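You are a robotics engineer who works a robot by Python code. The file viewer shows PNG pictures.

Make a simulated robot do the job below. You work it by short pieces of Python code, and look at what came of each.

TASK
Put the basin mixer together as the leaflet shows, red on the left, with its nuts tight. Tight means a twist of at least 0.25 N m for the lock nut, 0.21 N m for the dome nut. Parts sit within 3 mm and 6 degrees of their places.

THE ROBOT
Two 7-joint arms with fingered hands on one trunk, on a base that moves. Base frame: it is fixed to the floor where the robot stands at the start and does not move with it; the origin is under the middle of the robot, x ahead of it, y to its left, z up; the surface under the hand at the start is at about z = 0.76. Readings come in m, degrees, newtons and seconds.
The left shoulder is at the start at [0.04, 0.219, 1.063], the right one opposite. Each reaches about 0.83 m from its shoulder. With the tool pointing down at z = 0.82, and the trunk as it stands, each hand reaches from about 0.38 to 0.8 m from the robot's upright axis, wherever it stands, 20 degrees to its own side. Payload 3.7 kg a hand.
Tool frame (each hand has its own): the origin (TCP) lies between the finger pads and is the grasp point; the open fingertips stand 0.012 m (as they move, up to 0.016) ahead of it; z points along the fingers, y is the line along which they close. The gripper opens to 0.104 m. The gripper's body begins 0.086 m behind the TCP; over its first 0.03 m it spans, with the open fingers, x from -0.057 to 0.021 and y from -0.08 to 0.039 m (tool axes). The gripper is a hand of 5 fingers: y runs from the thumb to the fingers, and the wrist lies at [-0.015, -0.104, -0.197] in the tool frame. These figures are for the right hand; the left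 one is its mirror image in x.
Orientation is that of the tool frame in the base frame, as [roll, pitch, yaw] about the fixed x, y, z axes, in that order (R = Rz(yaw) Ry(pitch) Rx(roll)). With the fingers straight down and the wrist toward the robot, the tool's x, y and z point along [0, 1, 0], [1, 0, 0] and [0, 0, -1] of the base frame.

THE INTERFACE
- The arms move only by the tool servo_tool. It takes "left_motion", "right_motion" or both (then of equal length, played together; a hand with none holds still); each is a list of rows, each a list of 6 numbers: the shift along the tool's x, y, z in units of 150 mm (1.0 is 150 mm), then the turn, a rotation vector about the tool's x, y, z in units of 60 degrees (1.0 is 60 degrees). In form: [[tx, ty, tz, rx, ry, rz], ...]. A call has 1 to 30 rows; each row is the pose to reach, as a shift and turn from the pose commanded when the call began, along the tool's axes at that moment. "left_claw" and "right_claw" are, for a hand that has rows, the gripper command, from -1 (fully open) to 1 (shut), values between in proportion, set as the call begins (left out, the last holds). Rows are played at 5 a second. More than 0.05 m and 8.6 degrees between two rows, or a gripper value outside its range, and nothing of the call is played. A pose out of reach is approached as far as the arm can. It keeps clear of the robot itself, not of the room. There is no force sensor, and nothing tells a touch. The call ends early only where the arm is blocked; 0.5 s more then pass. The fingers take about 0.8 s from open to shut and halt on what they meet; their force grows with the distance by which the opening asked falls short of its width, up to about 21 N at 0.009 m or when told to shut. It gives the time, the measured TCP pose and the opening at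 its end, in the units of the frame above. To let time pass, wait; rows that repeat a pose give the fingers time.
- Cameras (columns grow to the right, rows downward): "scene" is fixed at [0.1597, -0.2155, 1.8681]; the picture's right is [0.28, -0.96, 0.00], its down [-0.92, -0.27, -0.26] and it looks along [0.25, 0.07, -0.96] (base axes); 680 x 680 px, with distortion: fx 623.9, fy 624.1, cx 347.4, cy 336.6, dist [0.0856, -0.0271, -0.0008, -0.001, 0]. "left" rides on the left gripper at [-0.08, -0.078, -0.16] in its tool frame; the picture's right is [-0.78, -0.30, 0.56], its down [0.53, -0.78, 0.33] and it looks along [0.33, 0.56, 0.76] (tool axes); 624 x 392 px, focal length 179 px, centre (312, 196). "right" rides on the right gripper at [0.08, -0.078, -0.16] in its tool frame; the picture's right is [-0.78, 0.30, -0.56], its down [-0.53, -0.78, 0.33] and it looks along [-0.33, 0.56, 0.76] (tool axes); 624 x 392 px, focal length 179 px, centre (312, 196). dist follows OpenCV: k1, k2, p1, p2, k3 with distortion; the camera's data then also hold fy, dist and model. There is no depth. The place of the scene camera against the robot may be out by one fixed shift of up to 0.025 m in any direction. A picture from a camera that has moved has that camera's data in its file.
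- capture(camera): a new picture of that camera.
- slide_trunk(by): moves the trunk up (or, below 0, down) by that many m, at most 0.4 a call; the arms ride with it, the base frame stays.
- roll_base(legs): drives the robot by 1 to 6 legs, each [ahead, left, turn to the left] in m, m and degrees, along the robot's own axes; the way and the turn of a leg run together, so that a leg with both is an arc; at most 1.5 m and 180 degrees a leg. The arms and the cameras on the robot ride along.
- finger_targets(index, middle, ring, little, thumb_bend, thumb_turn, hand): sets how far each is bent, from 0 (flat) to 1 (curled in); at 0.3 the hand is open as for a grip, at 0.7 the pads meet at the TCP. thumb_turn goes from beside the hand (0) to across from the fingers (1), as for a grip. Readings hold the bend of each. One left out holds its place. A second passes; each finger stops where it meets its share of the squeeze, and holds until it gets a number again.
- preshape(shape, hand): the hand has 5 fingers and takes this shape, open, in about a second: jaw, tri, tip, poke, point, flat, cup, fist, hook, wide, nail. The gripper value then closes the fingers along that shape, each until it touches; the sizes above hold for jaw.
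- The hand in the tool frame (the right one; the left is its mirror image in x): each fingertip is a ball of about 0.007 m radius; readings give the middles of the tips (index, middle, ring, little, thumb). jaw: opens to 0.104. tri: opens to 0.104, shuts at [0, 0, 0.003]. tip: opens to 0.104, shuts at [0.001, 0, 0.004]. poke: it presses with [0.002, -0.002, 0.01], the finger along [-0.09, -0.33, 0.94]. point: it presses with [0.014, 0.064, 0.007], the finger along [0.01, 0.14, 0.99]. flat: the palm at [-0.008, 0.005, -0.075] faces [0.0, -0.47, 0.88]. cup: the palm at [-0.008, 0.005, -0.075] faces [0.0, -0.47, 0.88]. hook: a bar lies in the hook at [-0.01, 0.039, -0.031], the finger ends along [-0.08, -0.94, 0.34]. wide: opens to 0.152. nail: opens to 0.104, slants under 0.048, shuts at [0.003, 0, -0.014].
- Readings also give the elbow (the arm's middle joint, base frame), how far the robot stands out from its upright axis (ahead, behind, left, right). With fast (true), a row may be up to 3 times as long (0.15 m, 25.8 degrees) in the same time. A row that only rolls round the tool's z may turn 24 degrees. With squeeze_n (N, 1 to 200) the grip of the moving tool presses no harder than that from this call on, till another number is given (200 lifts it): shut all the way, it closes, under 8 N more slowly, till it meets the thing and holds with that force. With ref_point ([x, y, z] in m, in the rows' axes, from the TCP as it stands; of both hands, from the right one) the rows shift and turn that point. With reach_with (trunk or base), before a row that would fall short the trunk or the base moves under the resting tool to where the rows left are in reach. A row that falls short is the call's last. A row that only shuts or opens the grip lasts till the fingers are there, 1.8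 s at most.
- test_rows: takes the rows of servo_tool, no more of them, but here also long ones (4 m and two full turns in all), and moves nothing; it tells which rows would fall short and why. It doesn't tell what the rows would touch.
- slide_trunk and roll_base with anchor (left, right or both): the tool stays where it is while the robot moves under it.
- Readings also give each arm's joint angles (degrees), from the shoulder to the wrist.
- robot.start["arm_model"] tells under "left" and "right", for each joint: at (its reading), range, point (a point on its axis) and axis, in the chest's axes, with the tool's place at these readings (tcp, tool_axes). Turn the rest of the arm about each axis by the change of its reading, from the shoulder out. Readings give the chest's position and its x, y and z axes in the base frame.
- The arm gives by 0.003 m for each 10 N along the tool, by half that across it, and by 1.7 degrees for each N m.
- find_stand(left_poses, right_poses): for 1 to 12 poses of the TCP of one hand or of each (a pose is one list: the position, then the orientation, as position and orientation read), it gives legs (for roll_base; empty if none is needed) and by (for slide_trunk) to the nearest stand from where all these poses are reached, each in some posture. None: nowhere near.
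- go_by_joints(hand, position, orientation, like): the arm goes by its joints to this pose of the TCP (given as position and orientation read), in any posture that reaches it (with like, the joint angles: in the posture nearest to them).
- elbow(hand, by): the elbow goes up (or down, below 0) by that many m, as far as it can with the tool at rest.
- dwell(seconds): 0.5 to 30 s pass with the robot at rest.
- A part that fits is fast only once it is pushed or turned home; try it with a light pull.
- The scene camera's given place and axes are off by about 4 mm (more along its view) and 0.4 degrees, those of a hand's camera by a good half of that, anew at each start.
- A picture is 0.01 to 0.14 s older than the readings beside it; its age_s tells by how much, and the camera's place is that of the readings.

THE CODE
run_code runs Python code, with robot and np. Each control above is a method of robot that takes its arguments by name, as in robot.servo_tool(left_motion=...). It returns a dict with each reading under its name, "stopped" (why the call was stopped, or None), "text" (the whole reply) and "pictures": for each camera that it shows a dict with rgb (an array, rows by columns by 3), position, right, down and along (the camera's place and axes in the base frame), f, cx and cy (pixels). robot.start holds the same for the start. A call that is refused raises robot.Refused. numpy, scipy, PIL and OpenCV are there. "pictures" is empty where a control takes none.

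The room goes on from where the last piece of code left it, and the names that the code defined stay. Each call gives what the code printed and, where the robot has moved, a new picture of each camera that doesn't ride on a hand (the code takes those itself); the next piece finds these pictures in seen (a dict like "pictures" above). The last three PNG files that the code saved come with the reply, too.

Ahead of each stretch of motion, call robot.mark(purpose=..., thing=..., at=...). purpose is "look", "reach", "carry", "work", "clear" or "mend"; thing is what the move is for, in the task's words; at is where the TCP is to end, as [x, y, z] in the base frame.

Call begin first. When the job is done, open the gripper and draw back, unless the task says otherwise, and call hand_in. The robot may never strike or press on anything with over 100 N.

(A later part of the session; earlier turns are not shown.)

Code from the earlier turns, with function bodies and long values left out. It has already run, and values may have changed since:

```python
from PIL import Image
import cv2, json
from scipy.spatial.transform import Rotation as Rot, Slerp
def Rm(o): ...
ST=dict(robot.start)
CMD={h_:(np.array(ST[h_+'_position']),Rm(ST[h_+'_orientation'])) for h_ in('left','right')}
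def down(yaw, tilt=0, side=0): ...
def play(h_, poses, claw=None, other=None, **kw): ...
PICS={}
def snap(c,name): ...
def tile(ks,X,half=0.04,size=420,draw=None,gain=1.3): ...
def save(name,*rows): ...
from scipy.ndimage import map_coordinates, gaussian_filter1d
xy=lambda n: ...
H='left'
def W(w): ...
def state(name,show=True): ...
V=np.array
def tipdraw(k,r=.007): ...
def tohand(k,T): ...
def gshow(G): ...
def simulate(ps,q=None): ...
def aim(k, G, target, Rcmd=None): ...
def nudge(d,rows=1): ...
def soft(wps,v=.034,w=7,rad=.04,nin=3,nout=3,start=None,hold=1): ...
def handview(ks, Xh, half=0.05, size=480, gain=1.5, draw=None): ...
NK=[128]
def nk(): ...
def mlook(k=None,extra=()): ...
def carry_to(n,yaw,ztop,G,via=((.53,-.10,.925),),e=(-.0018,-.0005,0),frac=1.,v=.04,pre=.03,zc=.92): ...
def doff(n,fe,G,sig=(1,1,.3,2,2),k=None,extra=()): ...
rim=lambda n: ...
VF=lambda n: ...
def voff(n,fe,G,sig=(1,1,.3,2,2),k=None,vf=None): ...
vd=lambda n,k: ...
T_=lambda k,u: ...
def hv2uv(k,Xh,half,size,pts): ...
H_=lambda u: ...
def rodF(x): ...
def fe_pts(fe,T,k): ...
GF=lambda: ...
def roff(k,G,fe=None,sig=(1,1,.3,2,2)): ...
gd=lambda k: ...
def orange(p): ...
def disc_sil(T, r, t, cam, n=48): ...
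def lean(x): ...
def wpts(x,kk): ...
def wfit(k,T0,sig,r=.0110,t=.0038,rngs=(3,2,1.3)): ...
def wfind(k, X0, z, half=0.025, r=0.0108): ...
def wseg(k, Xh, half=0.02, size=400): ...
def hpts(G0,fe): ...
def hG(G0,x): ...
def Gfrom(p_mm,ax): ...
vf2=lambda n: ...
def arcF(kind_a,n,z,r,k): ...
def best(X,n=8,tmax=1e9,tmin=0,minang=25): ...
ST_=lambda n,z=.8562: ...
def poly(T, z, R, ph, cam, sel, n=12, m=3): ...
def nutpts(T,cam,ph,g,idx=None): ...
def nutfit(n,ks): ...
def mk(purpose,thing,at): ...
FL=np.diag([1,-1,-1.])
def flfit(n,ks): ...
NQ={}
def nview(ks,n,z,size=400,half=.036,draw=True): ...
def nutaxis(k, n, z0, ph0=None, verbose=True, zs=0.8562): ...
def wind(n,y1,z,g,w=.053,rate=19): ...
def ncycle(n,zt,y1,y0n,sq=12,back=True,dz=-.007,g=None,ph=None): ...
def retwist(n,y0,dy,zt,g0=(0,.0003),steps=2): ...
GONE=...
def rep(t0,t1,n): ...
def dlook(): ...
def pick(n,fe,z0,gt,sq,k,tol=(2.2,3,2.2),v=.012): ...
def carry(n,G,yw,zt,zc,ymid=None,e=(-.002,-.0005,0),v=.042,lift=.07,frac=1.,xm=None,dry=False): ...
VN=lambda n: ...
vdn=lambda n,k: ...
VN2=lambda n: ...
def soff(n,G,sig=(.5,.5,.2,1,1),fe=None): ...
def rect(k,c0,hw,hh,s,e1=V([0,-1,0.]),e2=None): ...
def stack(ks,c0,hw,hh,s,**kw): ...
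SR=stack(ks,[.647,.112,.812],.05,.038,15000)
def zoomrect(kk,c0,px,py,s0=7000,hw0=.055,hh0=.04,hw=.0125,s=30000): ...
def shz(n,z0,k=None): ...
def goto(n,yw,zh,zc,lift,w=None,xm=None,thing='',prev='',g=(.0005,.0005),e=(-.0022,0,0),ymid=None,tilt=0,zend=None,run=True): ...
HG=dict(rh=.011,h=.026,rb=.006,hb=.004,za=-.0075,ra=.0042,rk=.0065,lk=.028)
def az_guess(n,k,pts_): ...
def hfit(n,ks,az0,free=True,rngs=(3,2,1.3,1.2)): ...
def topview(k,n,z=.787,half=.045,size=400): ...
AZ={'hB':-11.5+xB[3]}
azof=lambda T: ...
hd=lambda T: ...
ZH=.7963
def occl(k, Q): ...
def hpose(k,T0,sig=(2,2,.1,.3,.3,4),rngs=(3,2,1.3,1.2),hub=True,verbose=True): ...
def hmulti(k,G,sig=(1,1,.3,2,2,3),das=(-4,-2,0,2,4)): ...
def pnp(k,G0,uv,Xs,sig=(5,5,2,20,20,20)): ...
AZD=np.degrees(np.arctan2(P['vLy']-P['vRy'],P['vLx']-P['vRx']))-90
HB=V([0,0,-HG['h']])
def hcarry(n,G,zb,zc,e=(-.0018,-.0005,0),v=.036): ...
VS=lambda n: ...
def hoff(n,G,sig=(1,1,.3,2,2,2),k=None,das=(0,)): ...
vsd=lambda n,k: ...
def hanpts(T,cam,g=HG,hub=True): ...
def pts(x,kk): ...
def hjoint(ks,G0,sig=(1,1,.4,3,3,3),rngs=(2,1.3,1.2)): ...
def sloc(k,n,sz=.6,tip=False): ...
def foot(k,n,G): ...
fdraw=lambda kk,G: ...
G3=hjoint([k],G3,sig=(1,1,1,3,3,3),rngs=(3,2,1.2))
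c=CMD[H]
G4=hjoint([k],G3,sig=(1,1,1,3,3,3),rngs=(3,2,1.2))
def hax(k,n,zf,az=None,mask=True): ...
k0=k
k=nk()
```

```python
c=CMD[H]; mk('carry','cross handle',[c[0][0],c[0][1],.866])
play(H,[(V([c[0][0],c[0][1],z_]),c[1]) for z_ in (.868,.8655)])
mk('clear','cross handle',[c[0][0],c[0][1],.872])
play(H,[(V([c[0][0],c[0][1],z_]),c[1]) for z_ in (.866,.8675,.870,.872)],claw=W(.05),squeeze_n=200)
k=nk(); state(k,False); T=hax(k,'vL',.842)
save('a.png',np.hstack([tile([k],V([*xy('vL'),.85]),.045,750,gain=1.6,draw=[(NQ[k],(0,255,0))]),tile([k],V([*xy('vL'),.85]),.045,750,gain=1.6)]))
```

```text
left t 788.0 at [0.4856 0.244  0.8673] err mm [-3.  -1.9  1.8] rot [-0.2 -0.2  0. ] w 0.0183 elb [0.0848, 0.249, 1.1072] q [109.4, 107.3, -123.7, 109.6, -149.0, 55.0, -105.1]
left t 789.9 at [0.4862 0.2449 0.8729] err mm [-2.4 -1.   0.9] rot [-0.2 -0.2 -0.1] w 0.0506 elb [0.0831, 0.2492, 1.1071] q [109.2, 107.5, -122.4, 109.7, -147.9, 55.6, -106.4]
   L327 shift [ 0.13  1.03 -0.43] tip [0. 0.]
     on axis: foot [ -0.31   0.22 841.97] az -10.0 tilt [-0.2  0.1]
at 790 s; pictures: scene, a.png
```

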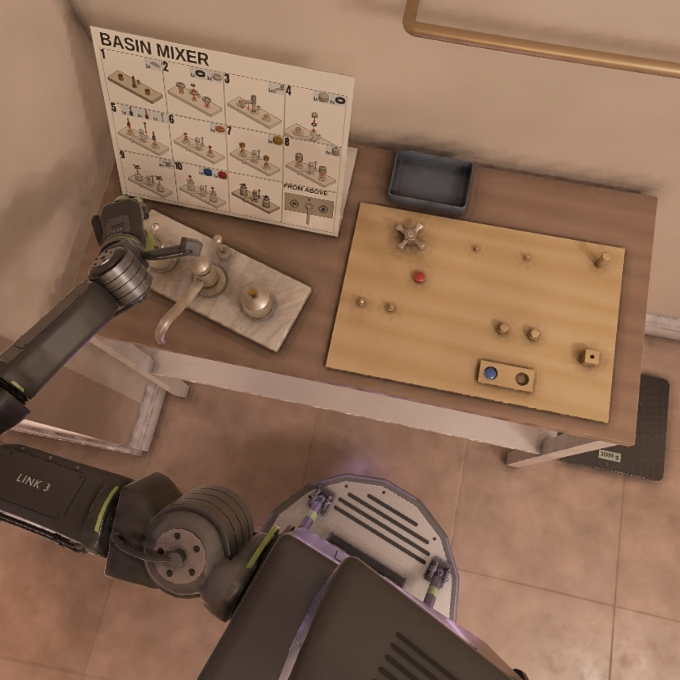

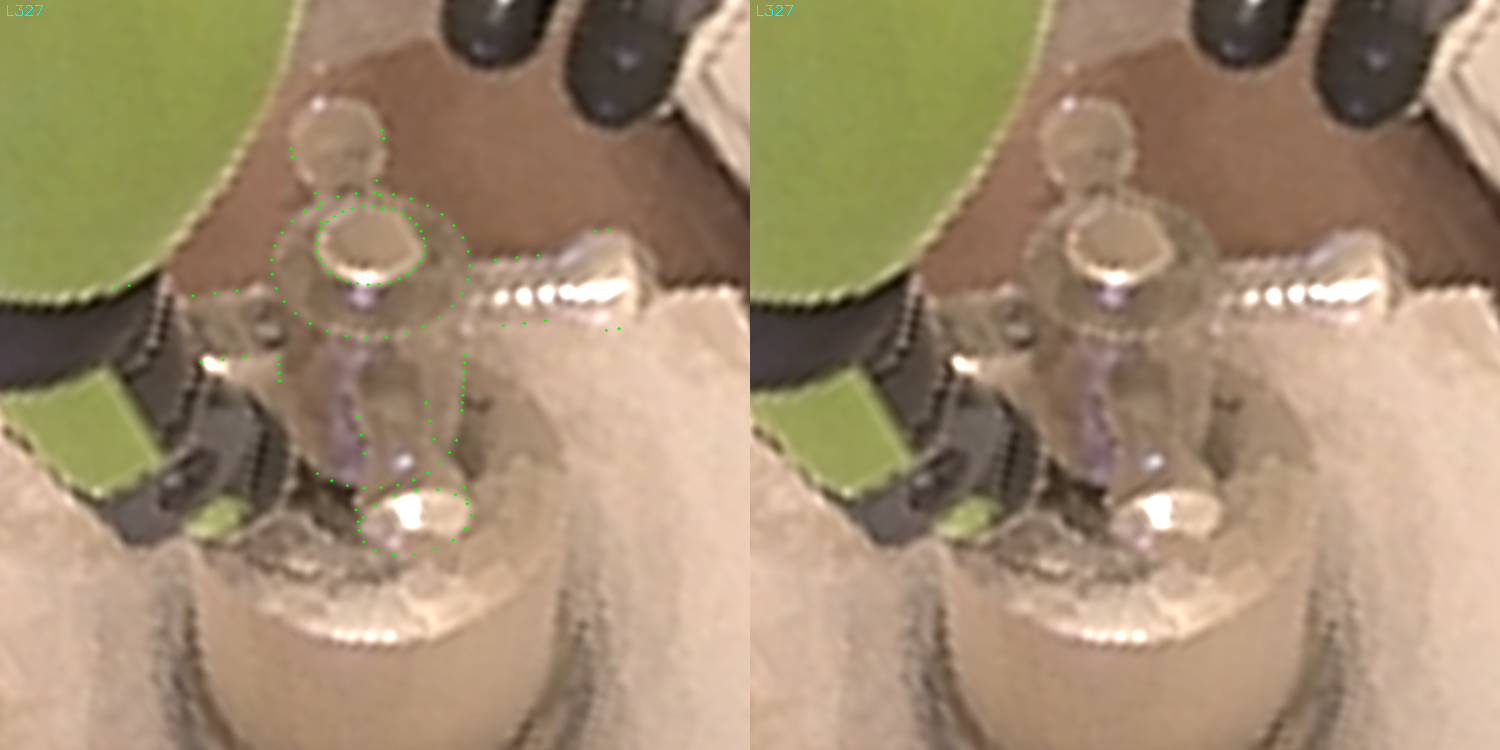

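```python
from scipy.signal import find_peaks
g=SR.mean(2)
def prof(x0,y0,x1,y1,hw=6):
    ys=np.arange(y0,y1); xs=x0+(x1-x0)*(ys-y0)/(y1-y0)
    return ys,np.mean([map_coordinates(g,[ys,xs+d],order=1) for d in range(-hw,hw+1)],0)
cols={'left':(468,400,486,960),'mid':(812,520,832,1060),'right':(1150,610,1175,1138),'rod':(938,460,956,880)}
im=np.clip(SR*1.7,0,255).astype(np.uint8).copy(); pl=np.full((im.shape[0],800,3),255,np.uint8)
for j,(nme,a) in enumerate(cols.items()):
    ys,v=prof(*a); d2=np.convolve(v,cv2.getGaussianKernel(31,3.5).ravel(),'same'); d2=np.gradient(np.gradient(d2)); pk,_=find_peaks(d2[16:-16],height=.15,distance=9)
    print(nme,[(int(ys[p+16]),round(float(d2[p+16]),2)) for p in pk]); cv2.line(im,a[:2],a[2:],(0,255,0),1)
    cv2.polylines(pl,[np.c_[j*200+v*1.3,ys].astype(np.int32)],False,(0,0,0),1)
save('a.png',np.hstack([im[380:,330:1330],pl[380:]]))
```

```text
left [(436, 0.71), (458, 0.31), (481, 0.17), (520, 0.56), (544, 0.18), (634, 0.72), (662, 0.15), (685, 0.2), (711, 0.88), (876, 0.73), (910, 0.44)]
mid [(556, 1.27), (617, 0.16), (640, 0.95), (701, 0.73), (925, 0.44), (954, 0.48), (985, 0.85), (1018, 0.81)]
right [(645, 0.78), (665, 0.31), (688, 0.16), (723, 0.45), (755, 0.21), (805, 0.15), (839, 0.63), (872, 0.21), (922, 0.85), (947, 0.22), (1086, 0.61)]
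rod [(510, 0.81), (541, 0.39), (577, 0.28), (729, 0.62), (751, 0.67), (838, 0.7)]
at 790 s; pictures: a.png
```

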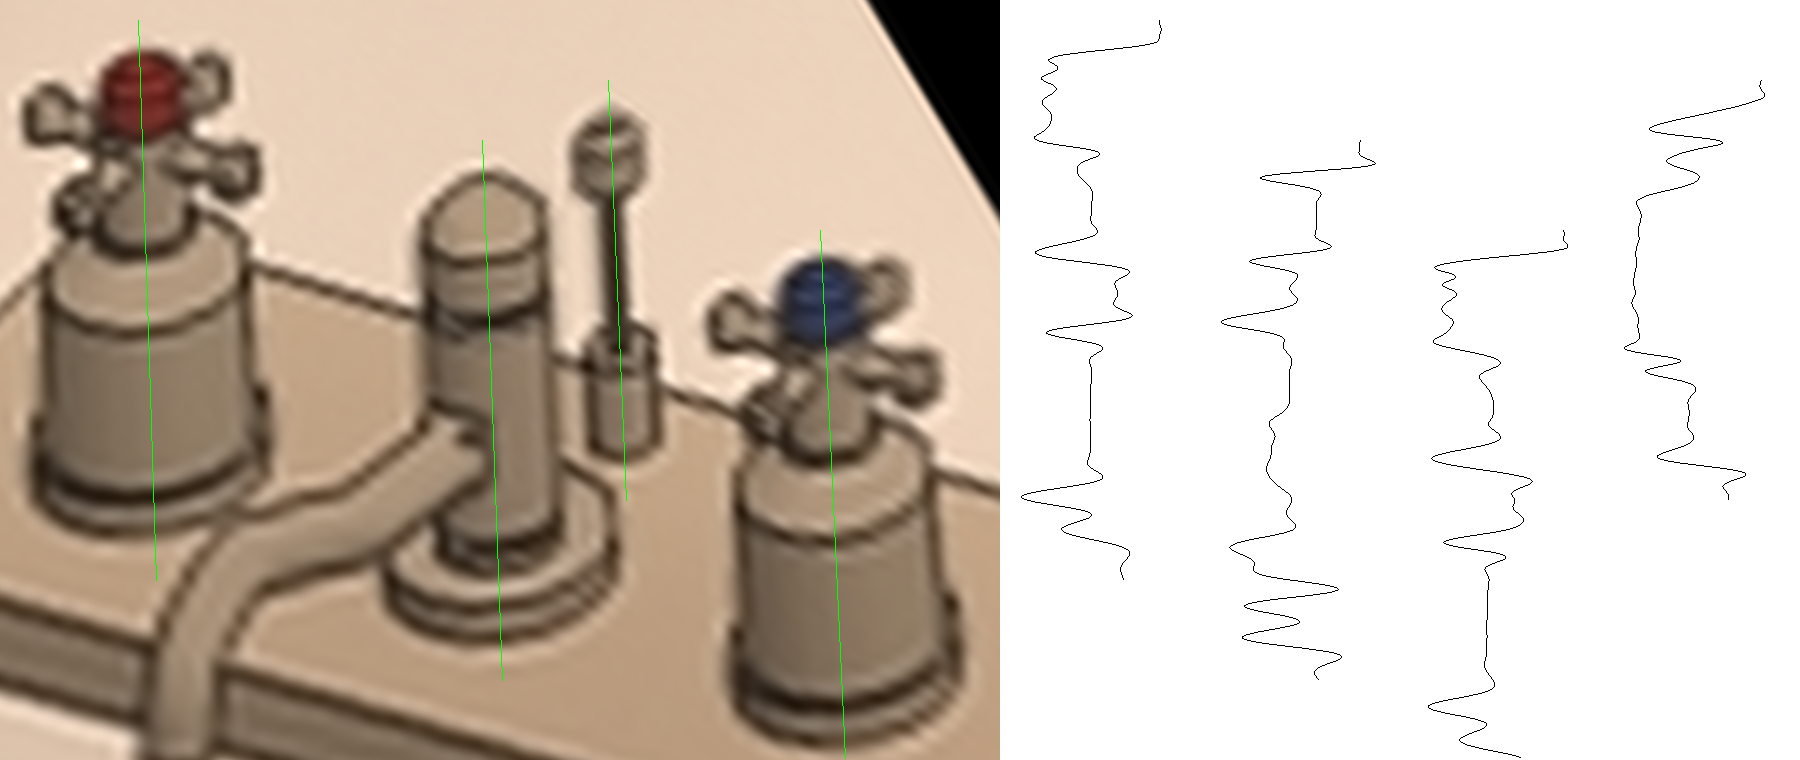

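```python
c=CMD[H]; Rb=down(19.2); tg=(V([*xy('hA'),.828])-V([-.0025,0,0])-Rb@V([0,-.005,0]),Rb); sl=Slerp([0,1],Rot.from_matrix([c[1],Rb]))
ps=soft([(c[0]+[0,0,.04],sl(.05).as_matrix()),(V([.555,.0,.90]),sl(.7).as_matrix()),(tg[0]+[-.008,.014,.025],Rb),tg],v=.046,w=8,rad=.02,nin=1,nout=2,hold=0)
simulate(ps); print(np.array([p for p,_ in ps]).round(3).tolist())
```

```text
sim: rows 13 margin 20.0 elbow ymax 0.253 end q [  90.   30. -113.   73. -123.   64.  -88.] [0.3848 0.008  1.1335]
[[0.489, 0.246, 0.895], [0.498, 0.211, 0.91], [0.51, 0.167, 0.908], [0.521, 0.127, 0.906], [0.533, 0.083, 0.904], [0.545, 0.039, 0.902], [0.558, -0.005, 0.898], [0.579, -0.044, 0.888], [0.601, -0.083, 0.877], [0.62, -0.118, 0.868], [0.642, -0.157, 0.857], [0.654, -0.179, 0.84], [0.658, -0.186, 0.828]]
at 790 s; pictures: none, as the robot has not moved
```

```python
ps=soft([(c[0]+[0,0,.05],sl(.05).as_matrix()),(V([.555,.0,.90]),sl(.7).as_matrix()),(tg[0]+[-.008,.014,.025],Rb),tg],v=.046,w=8,rad=.02,nin=2,nout=2,hold=0)
print(np.array([p for p,_ in ps[:4]]).round(3).tolist())
mk('reach','cross handle',[*xy('hA'),.7925]); play(H,ps,claw=W(.056))
GONE|={'hB'}
k=mlook(); T=hpose(k,(V([*xy('hA'),ZH]),Rm([0,0,AZ['hA']]))); print(T[0],azof(T),tohand(k,T)[0]*1000)
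ks='S%d'%NK[0]; snap('scene',ks)
save('a.png',np.hstack([handview([k],[0,0,.025],.06,700,draw=lambda kk: tipdraw(kk)+hd(T)(kk)),tile([ks],V([*xy('vL'),.862]),.05,700,gain=1.3,draw=hd((V([*xy('vL'),.8697]),Rm([0,0,AZD])))(ks))]))
```

```text
[[0.489, 0.246, 0.886], [0.49, 0.241, 0.917], [0.5, 0.202, 0.918], [0.512, 0.158, 0.914]]
left t 793.3 at [ 0.6552 -0.1863  0.828 ] err mm [-2.6 -0.6  0. ] rot [-0.2 -0.2  0.2] w 0.0547 elb [0.3835, 0.0068, 1.1408] q [90.8, 30.9, -114.6, 75.1, -123.7, 63.4, -86.0]
L328 pose corr [0. 0. 0. 0. 0. 0.] rms 0.0
  tcp [ 0.6576 -0.1875  0.8277] err [-0.3 -1.8 -0.3] n 0 w 0.0547 tips [[-8.8, 34.9, 3.8], [9.6, 35.0, 3.9], [-0.4, -35.1, 3.1]]
 x [ 1.26  0.18  0.    0.09 -0.01  0.51] 
 sd [0.1  0.11 0.1  0.28 0.26 0.29] med 0.19 n 129
[ 0.6519 -0.1872  0.7963] -25.338773407184064 [ 2.2694 -5.333  31.3616]
at 793 s; pictures: scene, a.png
```

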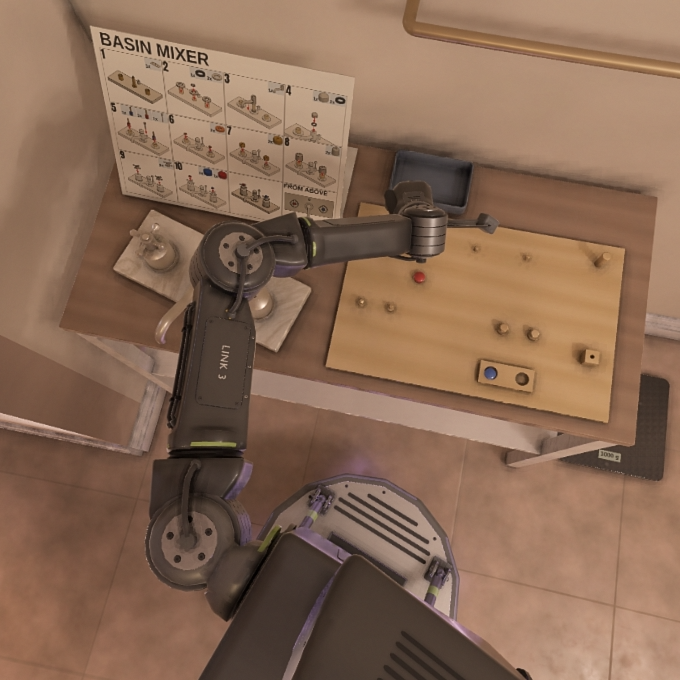

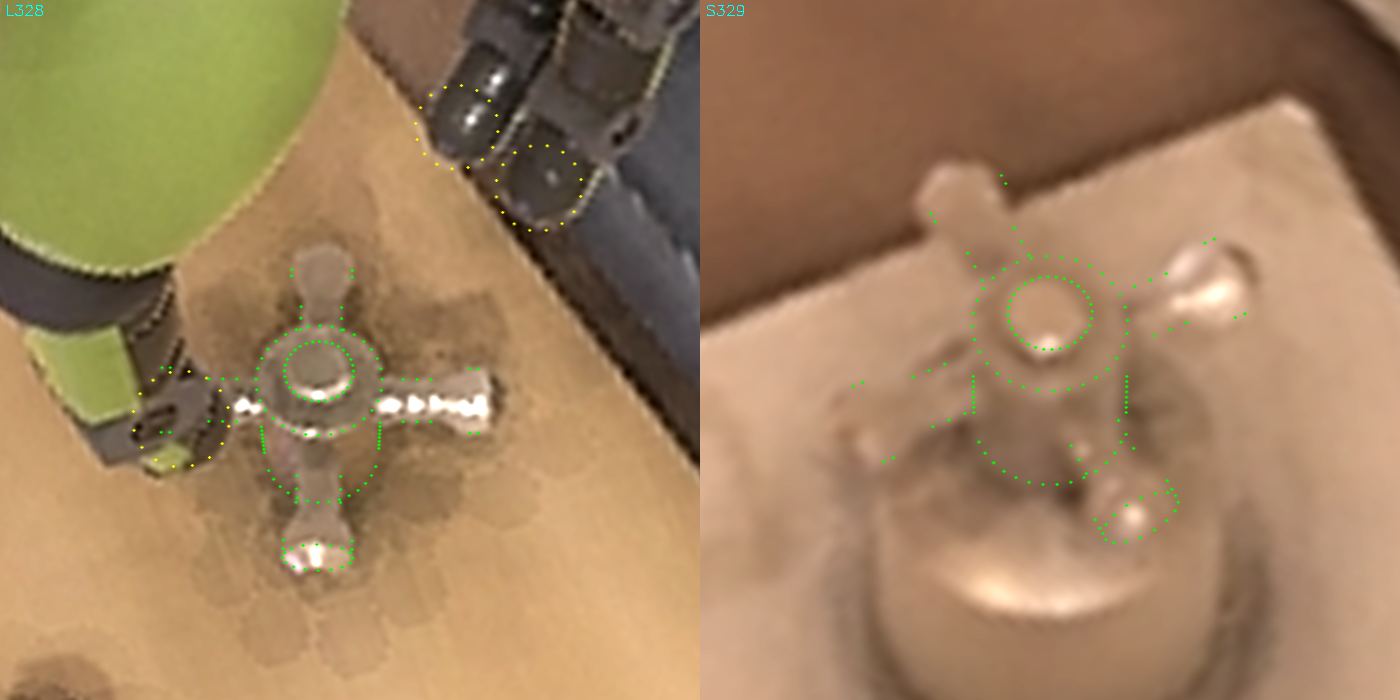

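```python
tg=aim(k,(V([0,-.0055,-.0045]),FL),T[0]); print(tg[0]-CMD[H][0])
play(H,soft([tg],v=.012,nin=1,nout=2,hold=0))
k=mlook(); T=hpose(k,T); g=tohand(k,T)[0]*1000; print(T[0],azof(T),g)
if abs(g[0])<1.6 and abs(g[1]+5.5)<2.5 and abs(g[2]+4)<1.6:
    play(H,[CMD[H]],claw=1,squeeze_n=10)
k2=mlook(); Gq=tohand(k2,T); Gq=(V([.5,-7.5,g[2]])/1000,Gq[1]); T=hmulti(k2,Gq,sig=(2,2,.2,2,2,3),das=(-4,-2,0,2,4)); GH=tohand(k2,T); gshow(GH)
save('a.png',handview([k,k2],[0,-.006,.0],.045,700,draw=lambda kk: tipdraw(kk)+[(NQ[kk],(0,255,0))]))
```

```text
[-0.0005  0.0022 -0.0359]
left t 795.4 at [ 0.6552 -0.1839  0.7932] err mm [-2.1 -0.4  1.1] rot [-0.1 -0.1  0.3] w 0.0547 elb [0.383, 0.0027, 1.1182] q [86.9, 30.0, -115.4, 72.5, -126.4, 60.4, -84.0]
L329 pose corr [0. 0. 0. 0. 0. 0.] rms 0.0
  tcp [ 0.6567 -0.1844  0.7922] err [-0.6 -0.9  0. ] n 0 w 0.0547 tips [[-8.8, 34.9, 3.8], [9.6, 35.0, 3.9], [-0.4, -35.1, 3.1]]
 x [-0.16 -0.56 -0.   -0.04 -0.09  0.03] 
 sd [0.08 0.1  0.1  0.26 0.24 0.24] med 0.25 n 145
[ 0.6517 -0.1877  0.7963] -25.308911420194605 [-1.4239 -5.8131 -4.1564]
left t 797.3 at [ 0.6553 -0.184   0.7934] err mm [-2.  -0.5  1.3] rot [-0.1 -0.1  0.3] w 0.0269 elb [0.3858, 0.0052, 1.1207] q [86.9, 30.0, -115.4, 72.5, -126.3, 60.4, -84.0]
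L330 pose corr [0. 0. 0. 0. 0. 0.] rms 0.0
  tcp [ 0.6569 -0.1846  0.7924] err [-0.5 -1.1  0.2] n 0 w 0.0269 tips [[-8.2, 13.8, 3.6], [9.9, 21.1, 4.2], [0.0, -25.1, 3.5]]
    -4 20.6 -27.5 [-1.5 -6.8 -4.1] [-0.3 -0.1]
    -2 20.8 -27.4 [-1.5 -6.9 -4.1] [-0.3 -0.1]
    0 20.7 -27.5 [-1.5 -6.8 -4.1] [-0.3 -0.2]
    2 21.0 -27.5 [-1.5 -6.8 -4.1] [-0.1 -0.3]
    4 20.6 -27.5 [-1.4 -6.8 -4.1] [-0.1 -0.2]
  in hand mm [-1.54 -6.83 -4.14] axis [-0.3  -0.13]
at 797 s; pictures: scene, a.png
```

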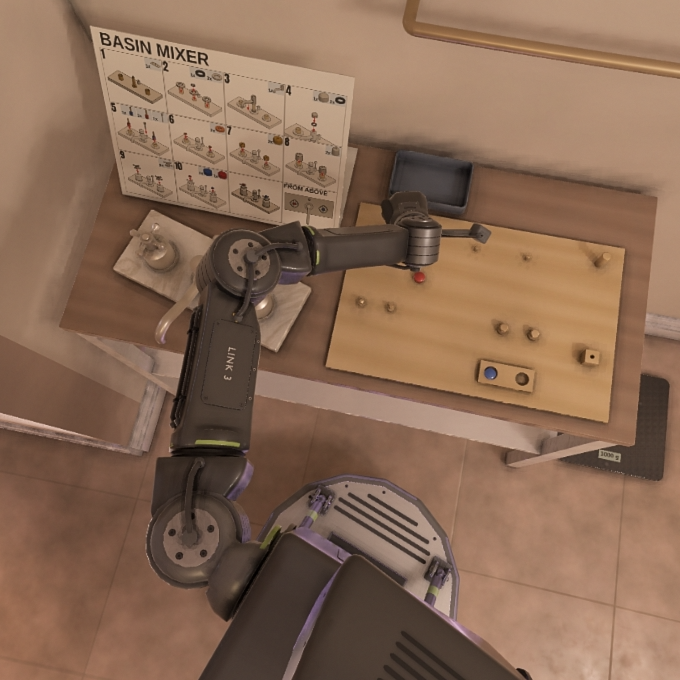

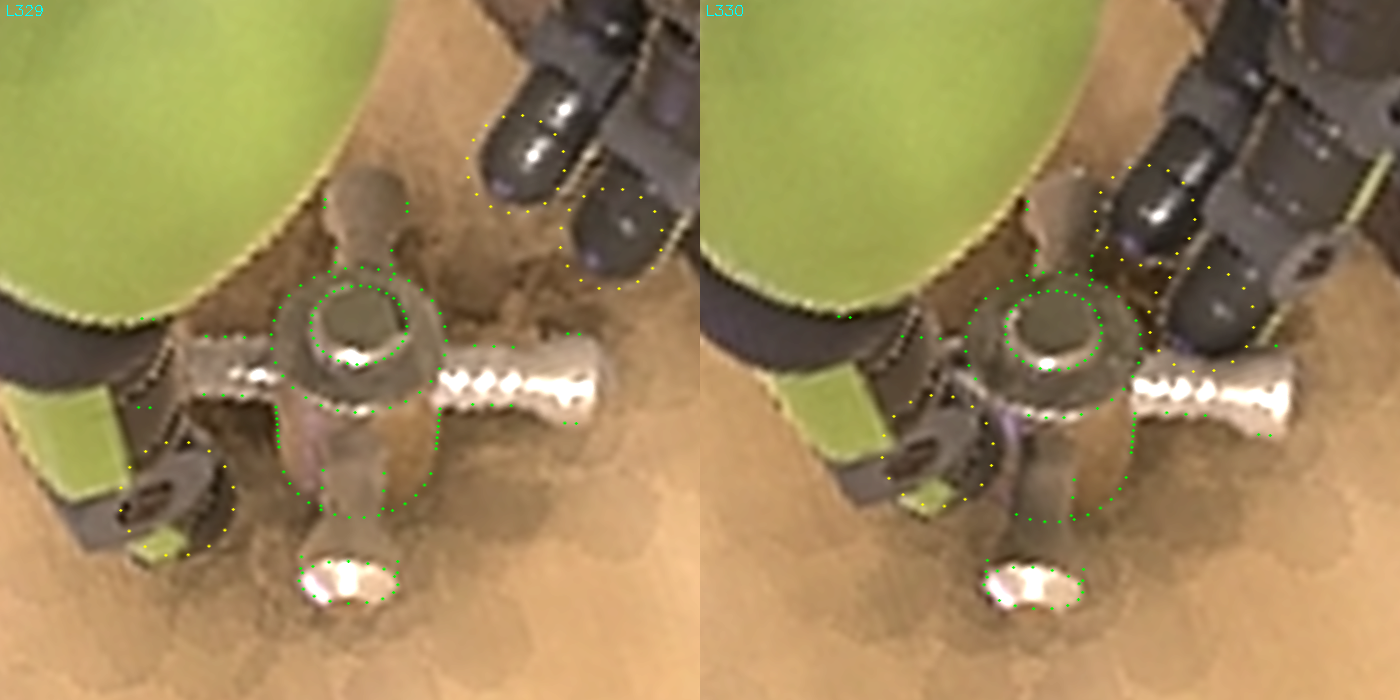

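```python
import inspect
print(CMD[H][0], HG)
mk('carry','right cross handle',[*xy('vR'),.866])
c=CMD[H]
ps=[(c[0]+V([0,0,z]),c[1]) for z in (.002,.006,.013,.022,.033,.043)]
simulate(ps)
r=play(H,ps)
k3=mlook()
```

```text
[ 0.6573 -0.1835  0.7921] {'rh': np.float64(0.01103334727190538), 'h': np.float64(0.027641459374788662), 'rb': np.float64(0.00596450453023253), 'hb': np.float64(0.0029064045838197066), 'za': np.float64(-0.007661565576306605), 'ra': np.float64(0.0038042013790799763), 'rk': np.float64(0.005790105719520975), 'lk': np.float64(0.028001490816244118), 'ends': (3,), 'le': np.float64(0.030109183726488457), 're': np.float64(0.0058758319852319964)}
sim: rows 6 margin 31.7 elbow ymax 0.011 end q [  91.   31. -114.   75. -123.   63.  -87.] [0.3855 0.0105 1.1417]
left t 799.0 at [ 0.6543 -0.1826  0.8366] err mm [-3.   0.9  1.5] rot [-0.1 -0.1  0.3] w 0.0009 elb [0.3842, 0.0139, 1.1434] q [91.5, 32.1, -114.1, 76.7, -123.7, 64.2, -86.2]
L331 pose corr [0. 0. 0. 0. 0. 0.] rms 0.0
  tcp [ 0.6533 -0.1836  0.8357] err [-4.  -0.1  0.6] n 0 w 0.0009 tips [[-9.2, 4.7, 3.9], [9.0, 8.2, 3.3], [-0.3, -10.2, 3.5]]
at 799 s; pictures: scene
```

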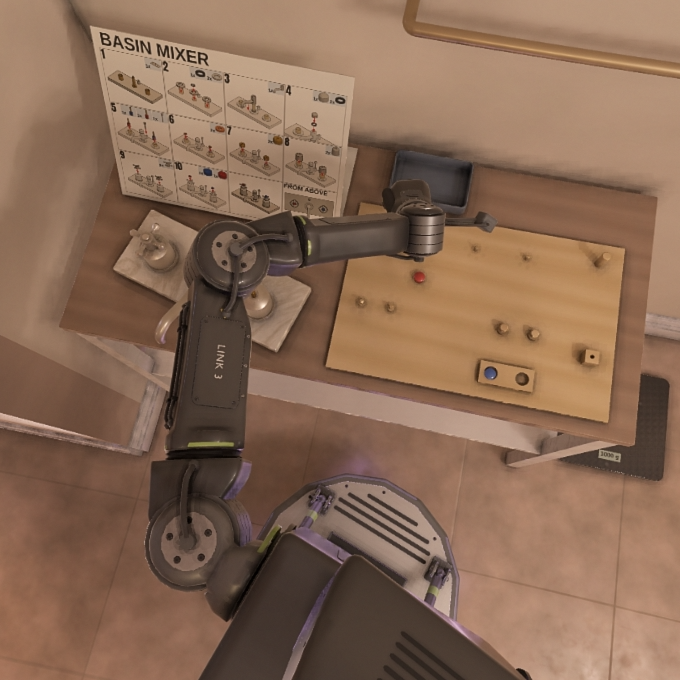

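```python
im=np.vstack([cv2.resize(np.clip(PICS[k]['rgb']*1.4,0,255).astype(np.uint8),None,fx=1.8,fy=1.8,interpolation=cv2.INTER_CUBIC) for k in (k2,k3)])
Image.fromarray(im).save('a.png')
Image.fromarray(tile([k2,k3],V([*xy('hA'),.785]),half=.06,size=600)).save('b.png')
```

```text
at 799 s; pictures: a.png, b.png
```

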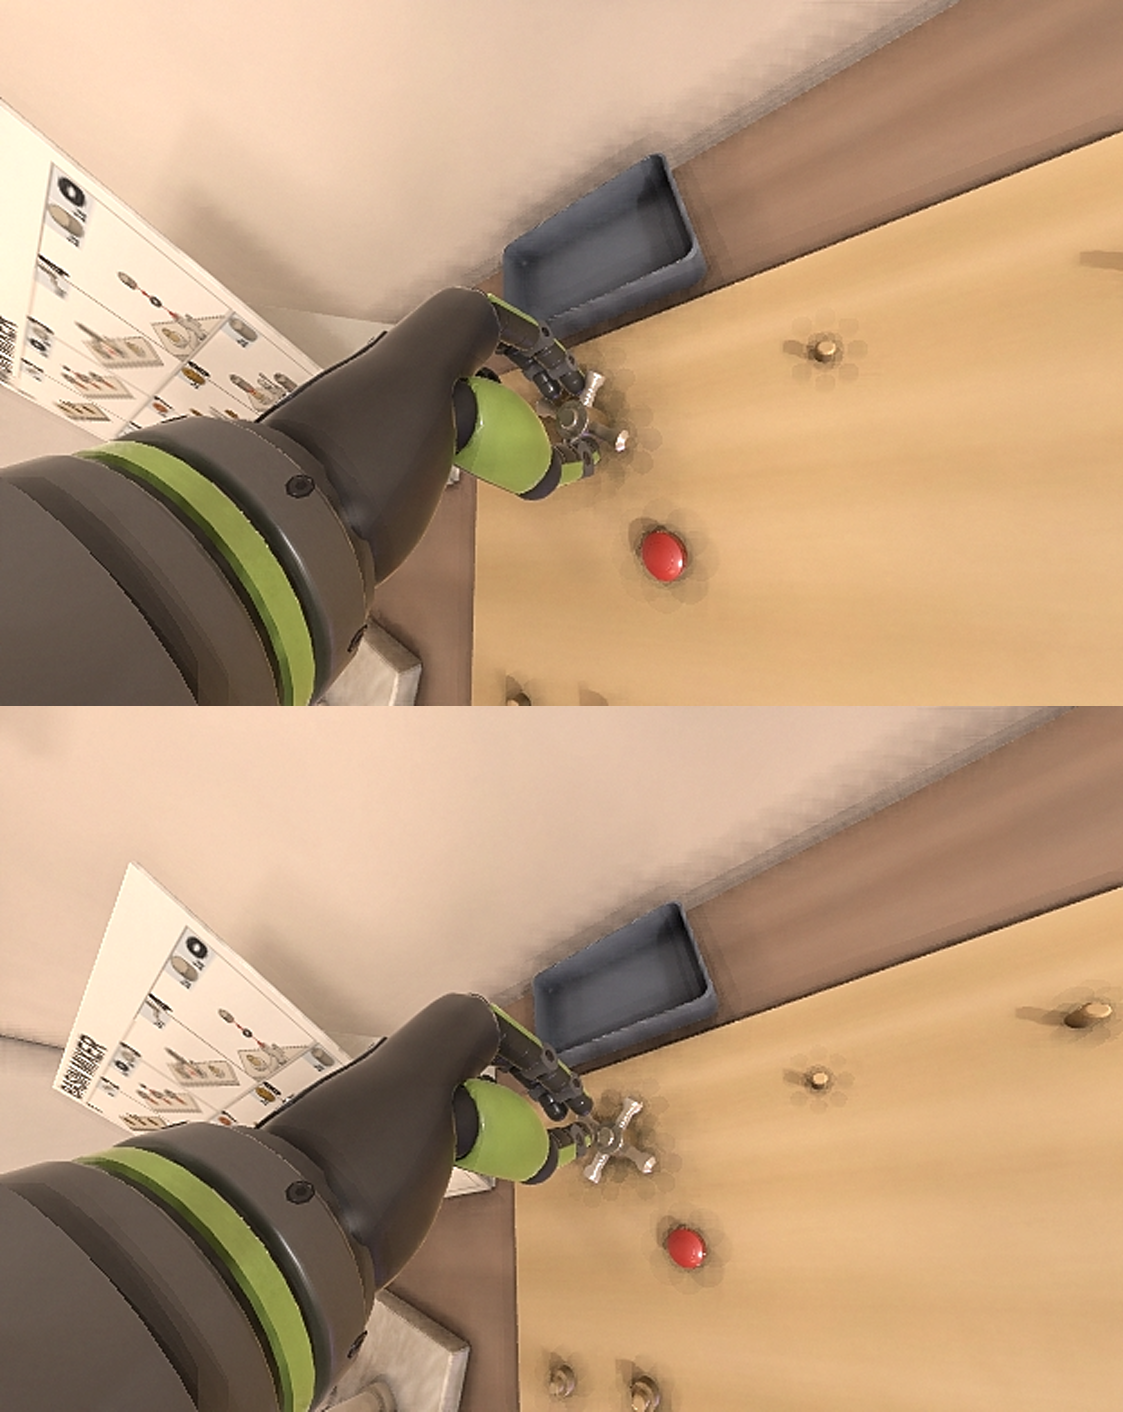

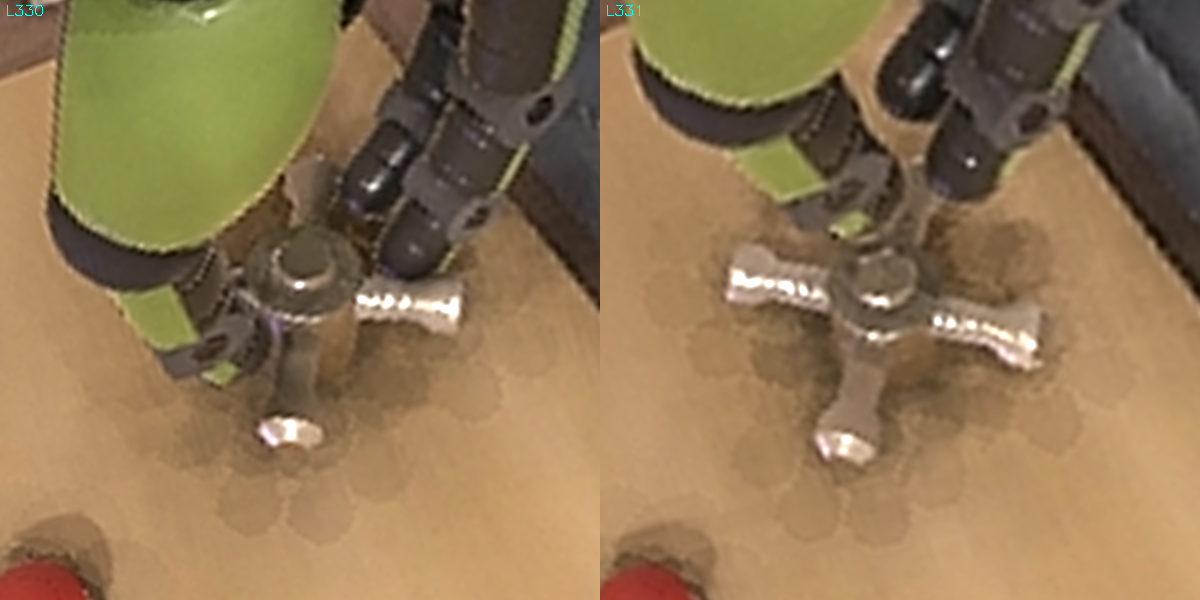

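```python
print(ST.keys())
seenb={}
for k,p in PICS.items():
    if 'st' in p and p.get('cam')=='left':
        s=p['st']; key=(round(s['left_grip_width'],3),)
        b=s.get('left_bend')
        print(k,s['left_grip_width'],b,(np.array(s['left_fingertips'])*1000).round(0).astype(int).tolist()) if int(''.join(c for c in k if c.isdigit()) or 0)>=225 and int(''.join(c for c in k if c.isdigit()) or 0)%3==0 else None
```

```text
dict_keys(['stopped', 'text', 'time_s', 'left_position', 'left_orientation', 'left_grip_width', 'left_shape', 'left_bend', 'left_fingertips', 'left_joint angles', 'left_elbow', 'right_position', 'right_orientation', 'right_grip_width', 'right_shape', 'right_bend', 'right_fingertips', 'right_joint angles', 'right_elbow', 'trunk travel left (down, up)', 'robot x, y, heading', 'stands out', 'chest position', 'chest axes', 'pictures', 'arm_model', "left joints allow a turn about the tool's z of"])
L225 0.0556 [0.48, 0.49, 0.95, 0.96, 0.49, 1.0] [[-10, 35, 4], [9, 35, 4], [24, -6, -56], [37, -8, -62], [0, -35, 3]]
L228 0.0319 [0.6, 0.58, 1.0, 1.0, 0.57, 1.0] [[-9, 21, 4], [9, 23, 3], [24, -4, -65], [37, -6, -70], [1, -26, 3]]
L231 0.0316 [0.6, 0.59, 1.0, 1.0, 0.57, 1.0] [[-8, 21, 4], [9, 22, 4], [24, -4, -65], [37, -6, -70], [-1, -26, 3]]
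L234 0.0322 [0.6, 0.58, 1.0, 1.0, 0.57, 1.0] [[-8, 21, 4], [8, 24, 4], [24, -4, -65], [37, -6, -70], [0, -24, 3]]
L237 0.0531 [0.5, 0.5, 0.95, 0.96, 0.49, 1.0] [[-8, 33, 4], [8, 33, 4], [25, -7, -57], [36, -10, -62], [0, -35, 2]]
L240 0.029 [0.59, 0.57, 1.0, 1.0, 0.58, 1.0] [[-10, 21, 4], [10, 23, 4], [24, -4, -65], [37, -6, -70], [0, -23, 3]]
L243 0.0526 [0.5, 0.49, 0.95, 0.96, 0.5, 1.0] [[-9, 34, 4], [9, 34, 3], [25, -7, -56], [36, -8, -61], [1, -34, 3]]
L246 0.0293 [0.59, 0.58, 1.0, 1.0, 0.58, 1.0] [[-9, 21, 4], [8, 23, 5], [25, -4, -66], [37, -5, -71], [-1, -24, 3]]
L249 0.0532 [0.49, 0.49, 0.95, 0.96, 0.5, 1.0] [[-10, 34, 4], [9, 35, 4], [24, -6, -56], [36, -8, -62], [0, -35, 3]]
L252 0.0293 [0.59, 0.58, 1.0, 1.0, 0.57, 1.0] [[-7, 21, 4], [8, 22, 5], [24, -3, -65], [37, -6, -71], [0, -22, 2]]
L255 0.0282 [0.61, 0.57, 1.0, 1.0, 0.59, 1.0] [[-9, 19, 4], [8, 24, 4], [24, -3, -65], [37, -6, -71], [-2, -20, 2]]
L258 0.0286 [0.59, 0.59, 1.0, 1.0, 0.57, 1.0] [[-10, 21, 4], [9, 23, 3], [27, -5, -64], [37, -6, -70], [0, -23, 3]]
L261 0.0318 [0.58, 0.59, 0.96, 0.97, 0.57, 1.0] [[-8, 22, 4], [9, 21, 4], [25, -7, -57], [36, -8, -64], [1, -26, 3]]
L264 0.0315 [0.58, 0.59, 1.0, 1.0, 0.57, 1.0] [[-9, 22, 4], [8, 21, 4], [25, -5, -65], [38, -5, -70], [0, -26, 3]]
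L267 0.0525 [0.5, 0.5, 0.95, 0.97, 0.5, 1.0] [[-9, 33, 4], [9, 33, 4], [25, -7, -55], [36, -7, -62], [0, -35, 3]]
L270 0.0323 [0.59, 0.59, 1.0, 1.0, 0.57, 1.0] [[-9, 22, 5], [9, 22, 3], [25, -4, -65], [38, -5, -71], [1, -25, 2]]
L273 0.0529 [0.49, 0.49, 0.95, 0.96, 0.5, 1.0] [[-9, 33, 4], [9, 34, 4], [25, -6, -56], [36, -8, -62], [0, -35, 3]]
L276 0.0315 [0.59, 0.57, 1.0, 1.0, 0.58, 1.0] [[-9, 22, 4], [9, 24, 4], [25, -4, -66], [37, -5, -71], [-1, -25, 4]]
L279 0.053 [0.49, 0.5, 0.95, 0.96, 0.5, 1.0] [[-9, 33, 5], [8, 34, 4], [25, -7, -56], [37, -8, -61], [0, -34, 3]]
L282 0.0276 [0.59, 0.59, 1.0, 1.0, 0.57, 1.0] [[-10, 21, 5], [9, 21, 4], [25, -5, -65], [37, -5, -71], [0, -24, 3]]
L285 0.053 [0.49, 0.49, 0.95, 0.96, 0.5, 1.0] [[-9, 33, 4], [9, 34, 5], [25, -7, -56], [36, -9, -62], [0, -36, 4]]
L288 0.0274 [0.59, 0.59, 1.0, 1.0, 0.57, 1.0] [[-10, 20, 5], [8, 22, 4], [25, -3, -66], [37, -6, -70], [-1, -24, 3]]
L291 0.0291 [0.59, 0.59, 1.0, 1.0, 0.58, 0.99] [[-9, 22, 4], [10, 22, 3], [25, -5, -65], [37, -6, -70], [-6, -23, 2]]
L294 0.0236 [0.61, 0.6, 0.96, 0.97, 0.6, 1.0] [[-8, 18, 3], [9, 18, 4], [26, -7, -56], [36, -8, -62], [0, -21, 3]]
L297 0.0658 [0.44, 0.44, 0.95, 0.96, 0.45, 0.99] [[-9, 42, 4], [9, 40, 4], [24, -7, -56], [36, -9, -62], [0, -42, 3]]
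L300 0.0405 [0.54, 0.53, 1.0, 1.0, 0.54, 1.0] [[-9, 27, 4], [9, 29, 4], [25, -5, -66], [37, -5, -71], [0, -29, 3]]
L303 0.0419 [0.54, 0.53, 1.0, 1.0, 0.54, 1.0] [[-9, 27, 4], [9, 29, 4], [25, -5, -66], [37, -5, -71], [0, -30, 3]]
L306 0.0396 [0.55, 0.55, 1.0, 1.0, 0.55, 1.0] [[-8, 26, 5], [8, 27, 4], [26, -4, -65], [37, -6, -69], [0, -30, 3]]
L309 0.0671 [0.44, 0.44, 0.95, 0.96, 0.44, 0.99] [[-9, 40, 4], [10, 40, 4], [24, -7, -56], [37, -8, -62], [1, -42, 4]]
L312 0.0411 [0.55, 0.55, 1.0, 1.0, 0.55, 1.0] [[-9, 26, 4], [7, 27, 4], [25, -5, -65], [37, -6, -70], [1, -31, 3]]
L315 0.0673 [0.44, 0.44, 0.98, 0.99, 0.45, 0.99] [[-8, 41, 3], [10, 40, 3], [25, -5, -60], [38, -8, -64], [0, -42, 3]]
L318 0.0219 [0.62, 0.65, 0.95, 0.96, 0.57, 1.0] [[-9, 17, 4], [8, 12, 5], [25, -7, -56], [36, -8, -61], [0, -27, 3]]
L321 0.0198 [0.66, 0.66, 1.0, 1.0, 0.59, 1.0] [[-8, 14, 3], [9, 12, 4], [25, -3, -65], [38, -4, -70], [1, -20, 1]]
L324 0.0196 [0.66, 0.66, 1.0, 1.0, 0.59, 1.0] [[-8, 13, 3], [9, 14, 4], [25, -3, -65], [38, -4, -70], [0, -20, 2]]
L327 0.0506 [0.51, 0.51, 0.95, 0.96, 0.5, 1.0] [[-9, 32, 4], [9, 32, 4], [24, -7, -56], [36, -8, -62], [0, -33, 2]]
L330 0.0269 [0.65, 0.59, 0.95, 0.96, 0.57, 1.0] [[-8, 14, 4], [10, 21, 4], [24, -7, -56], [36, -9, -61], [0, -25, 4]]
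at 799 s; pictures: none, as the robot has not moved
```

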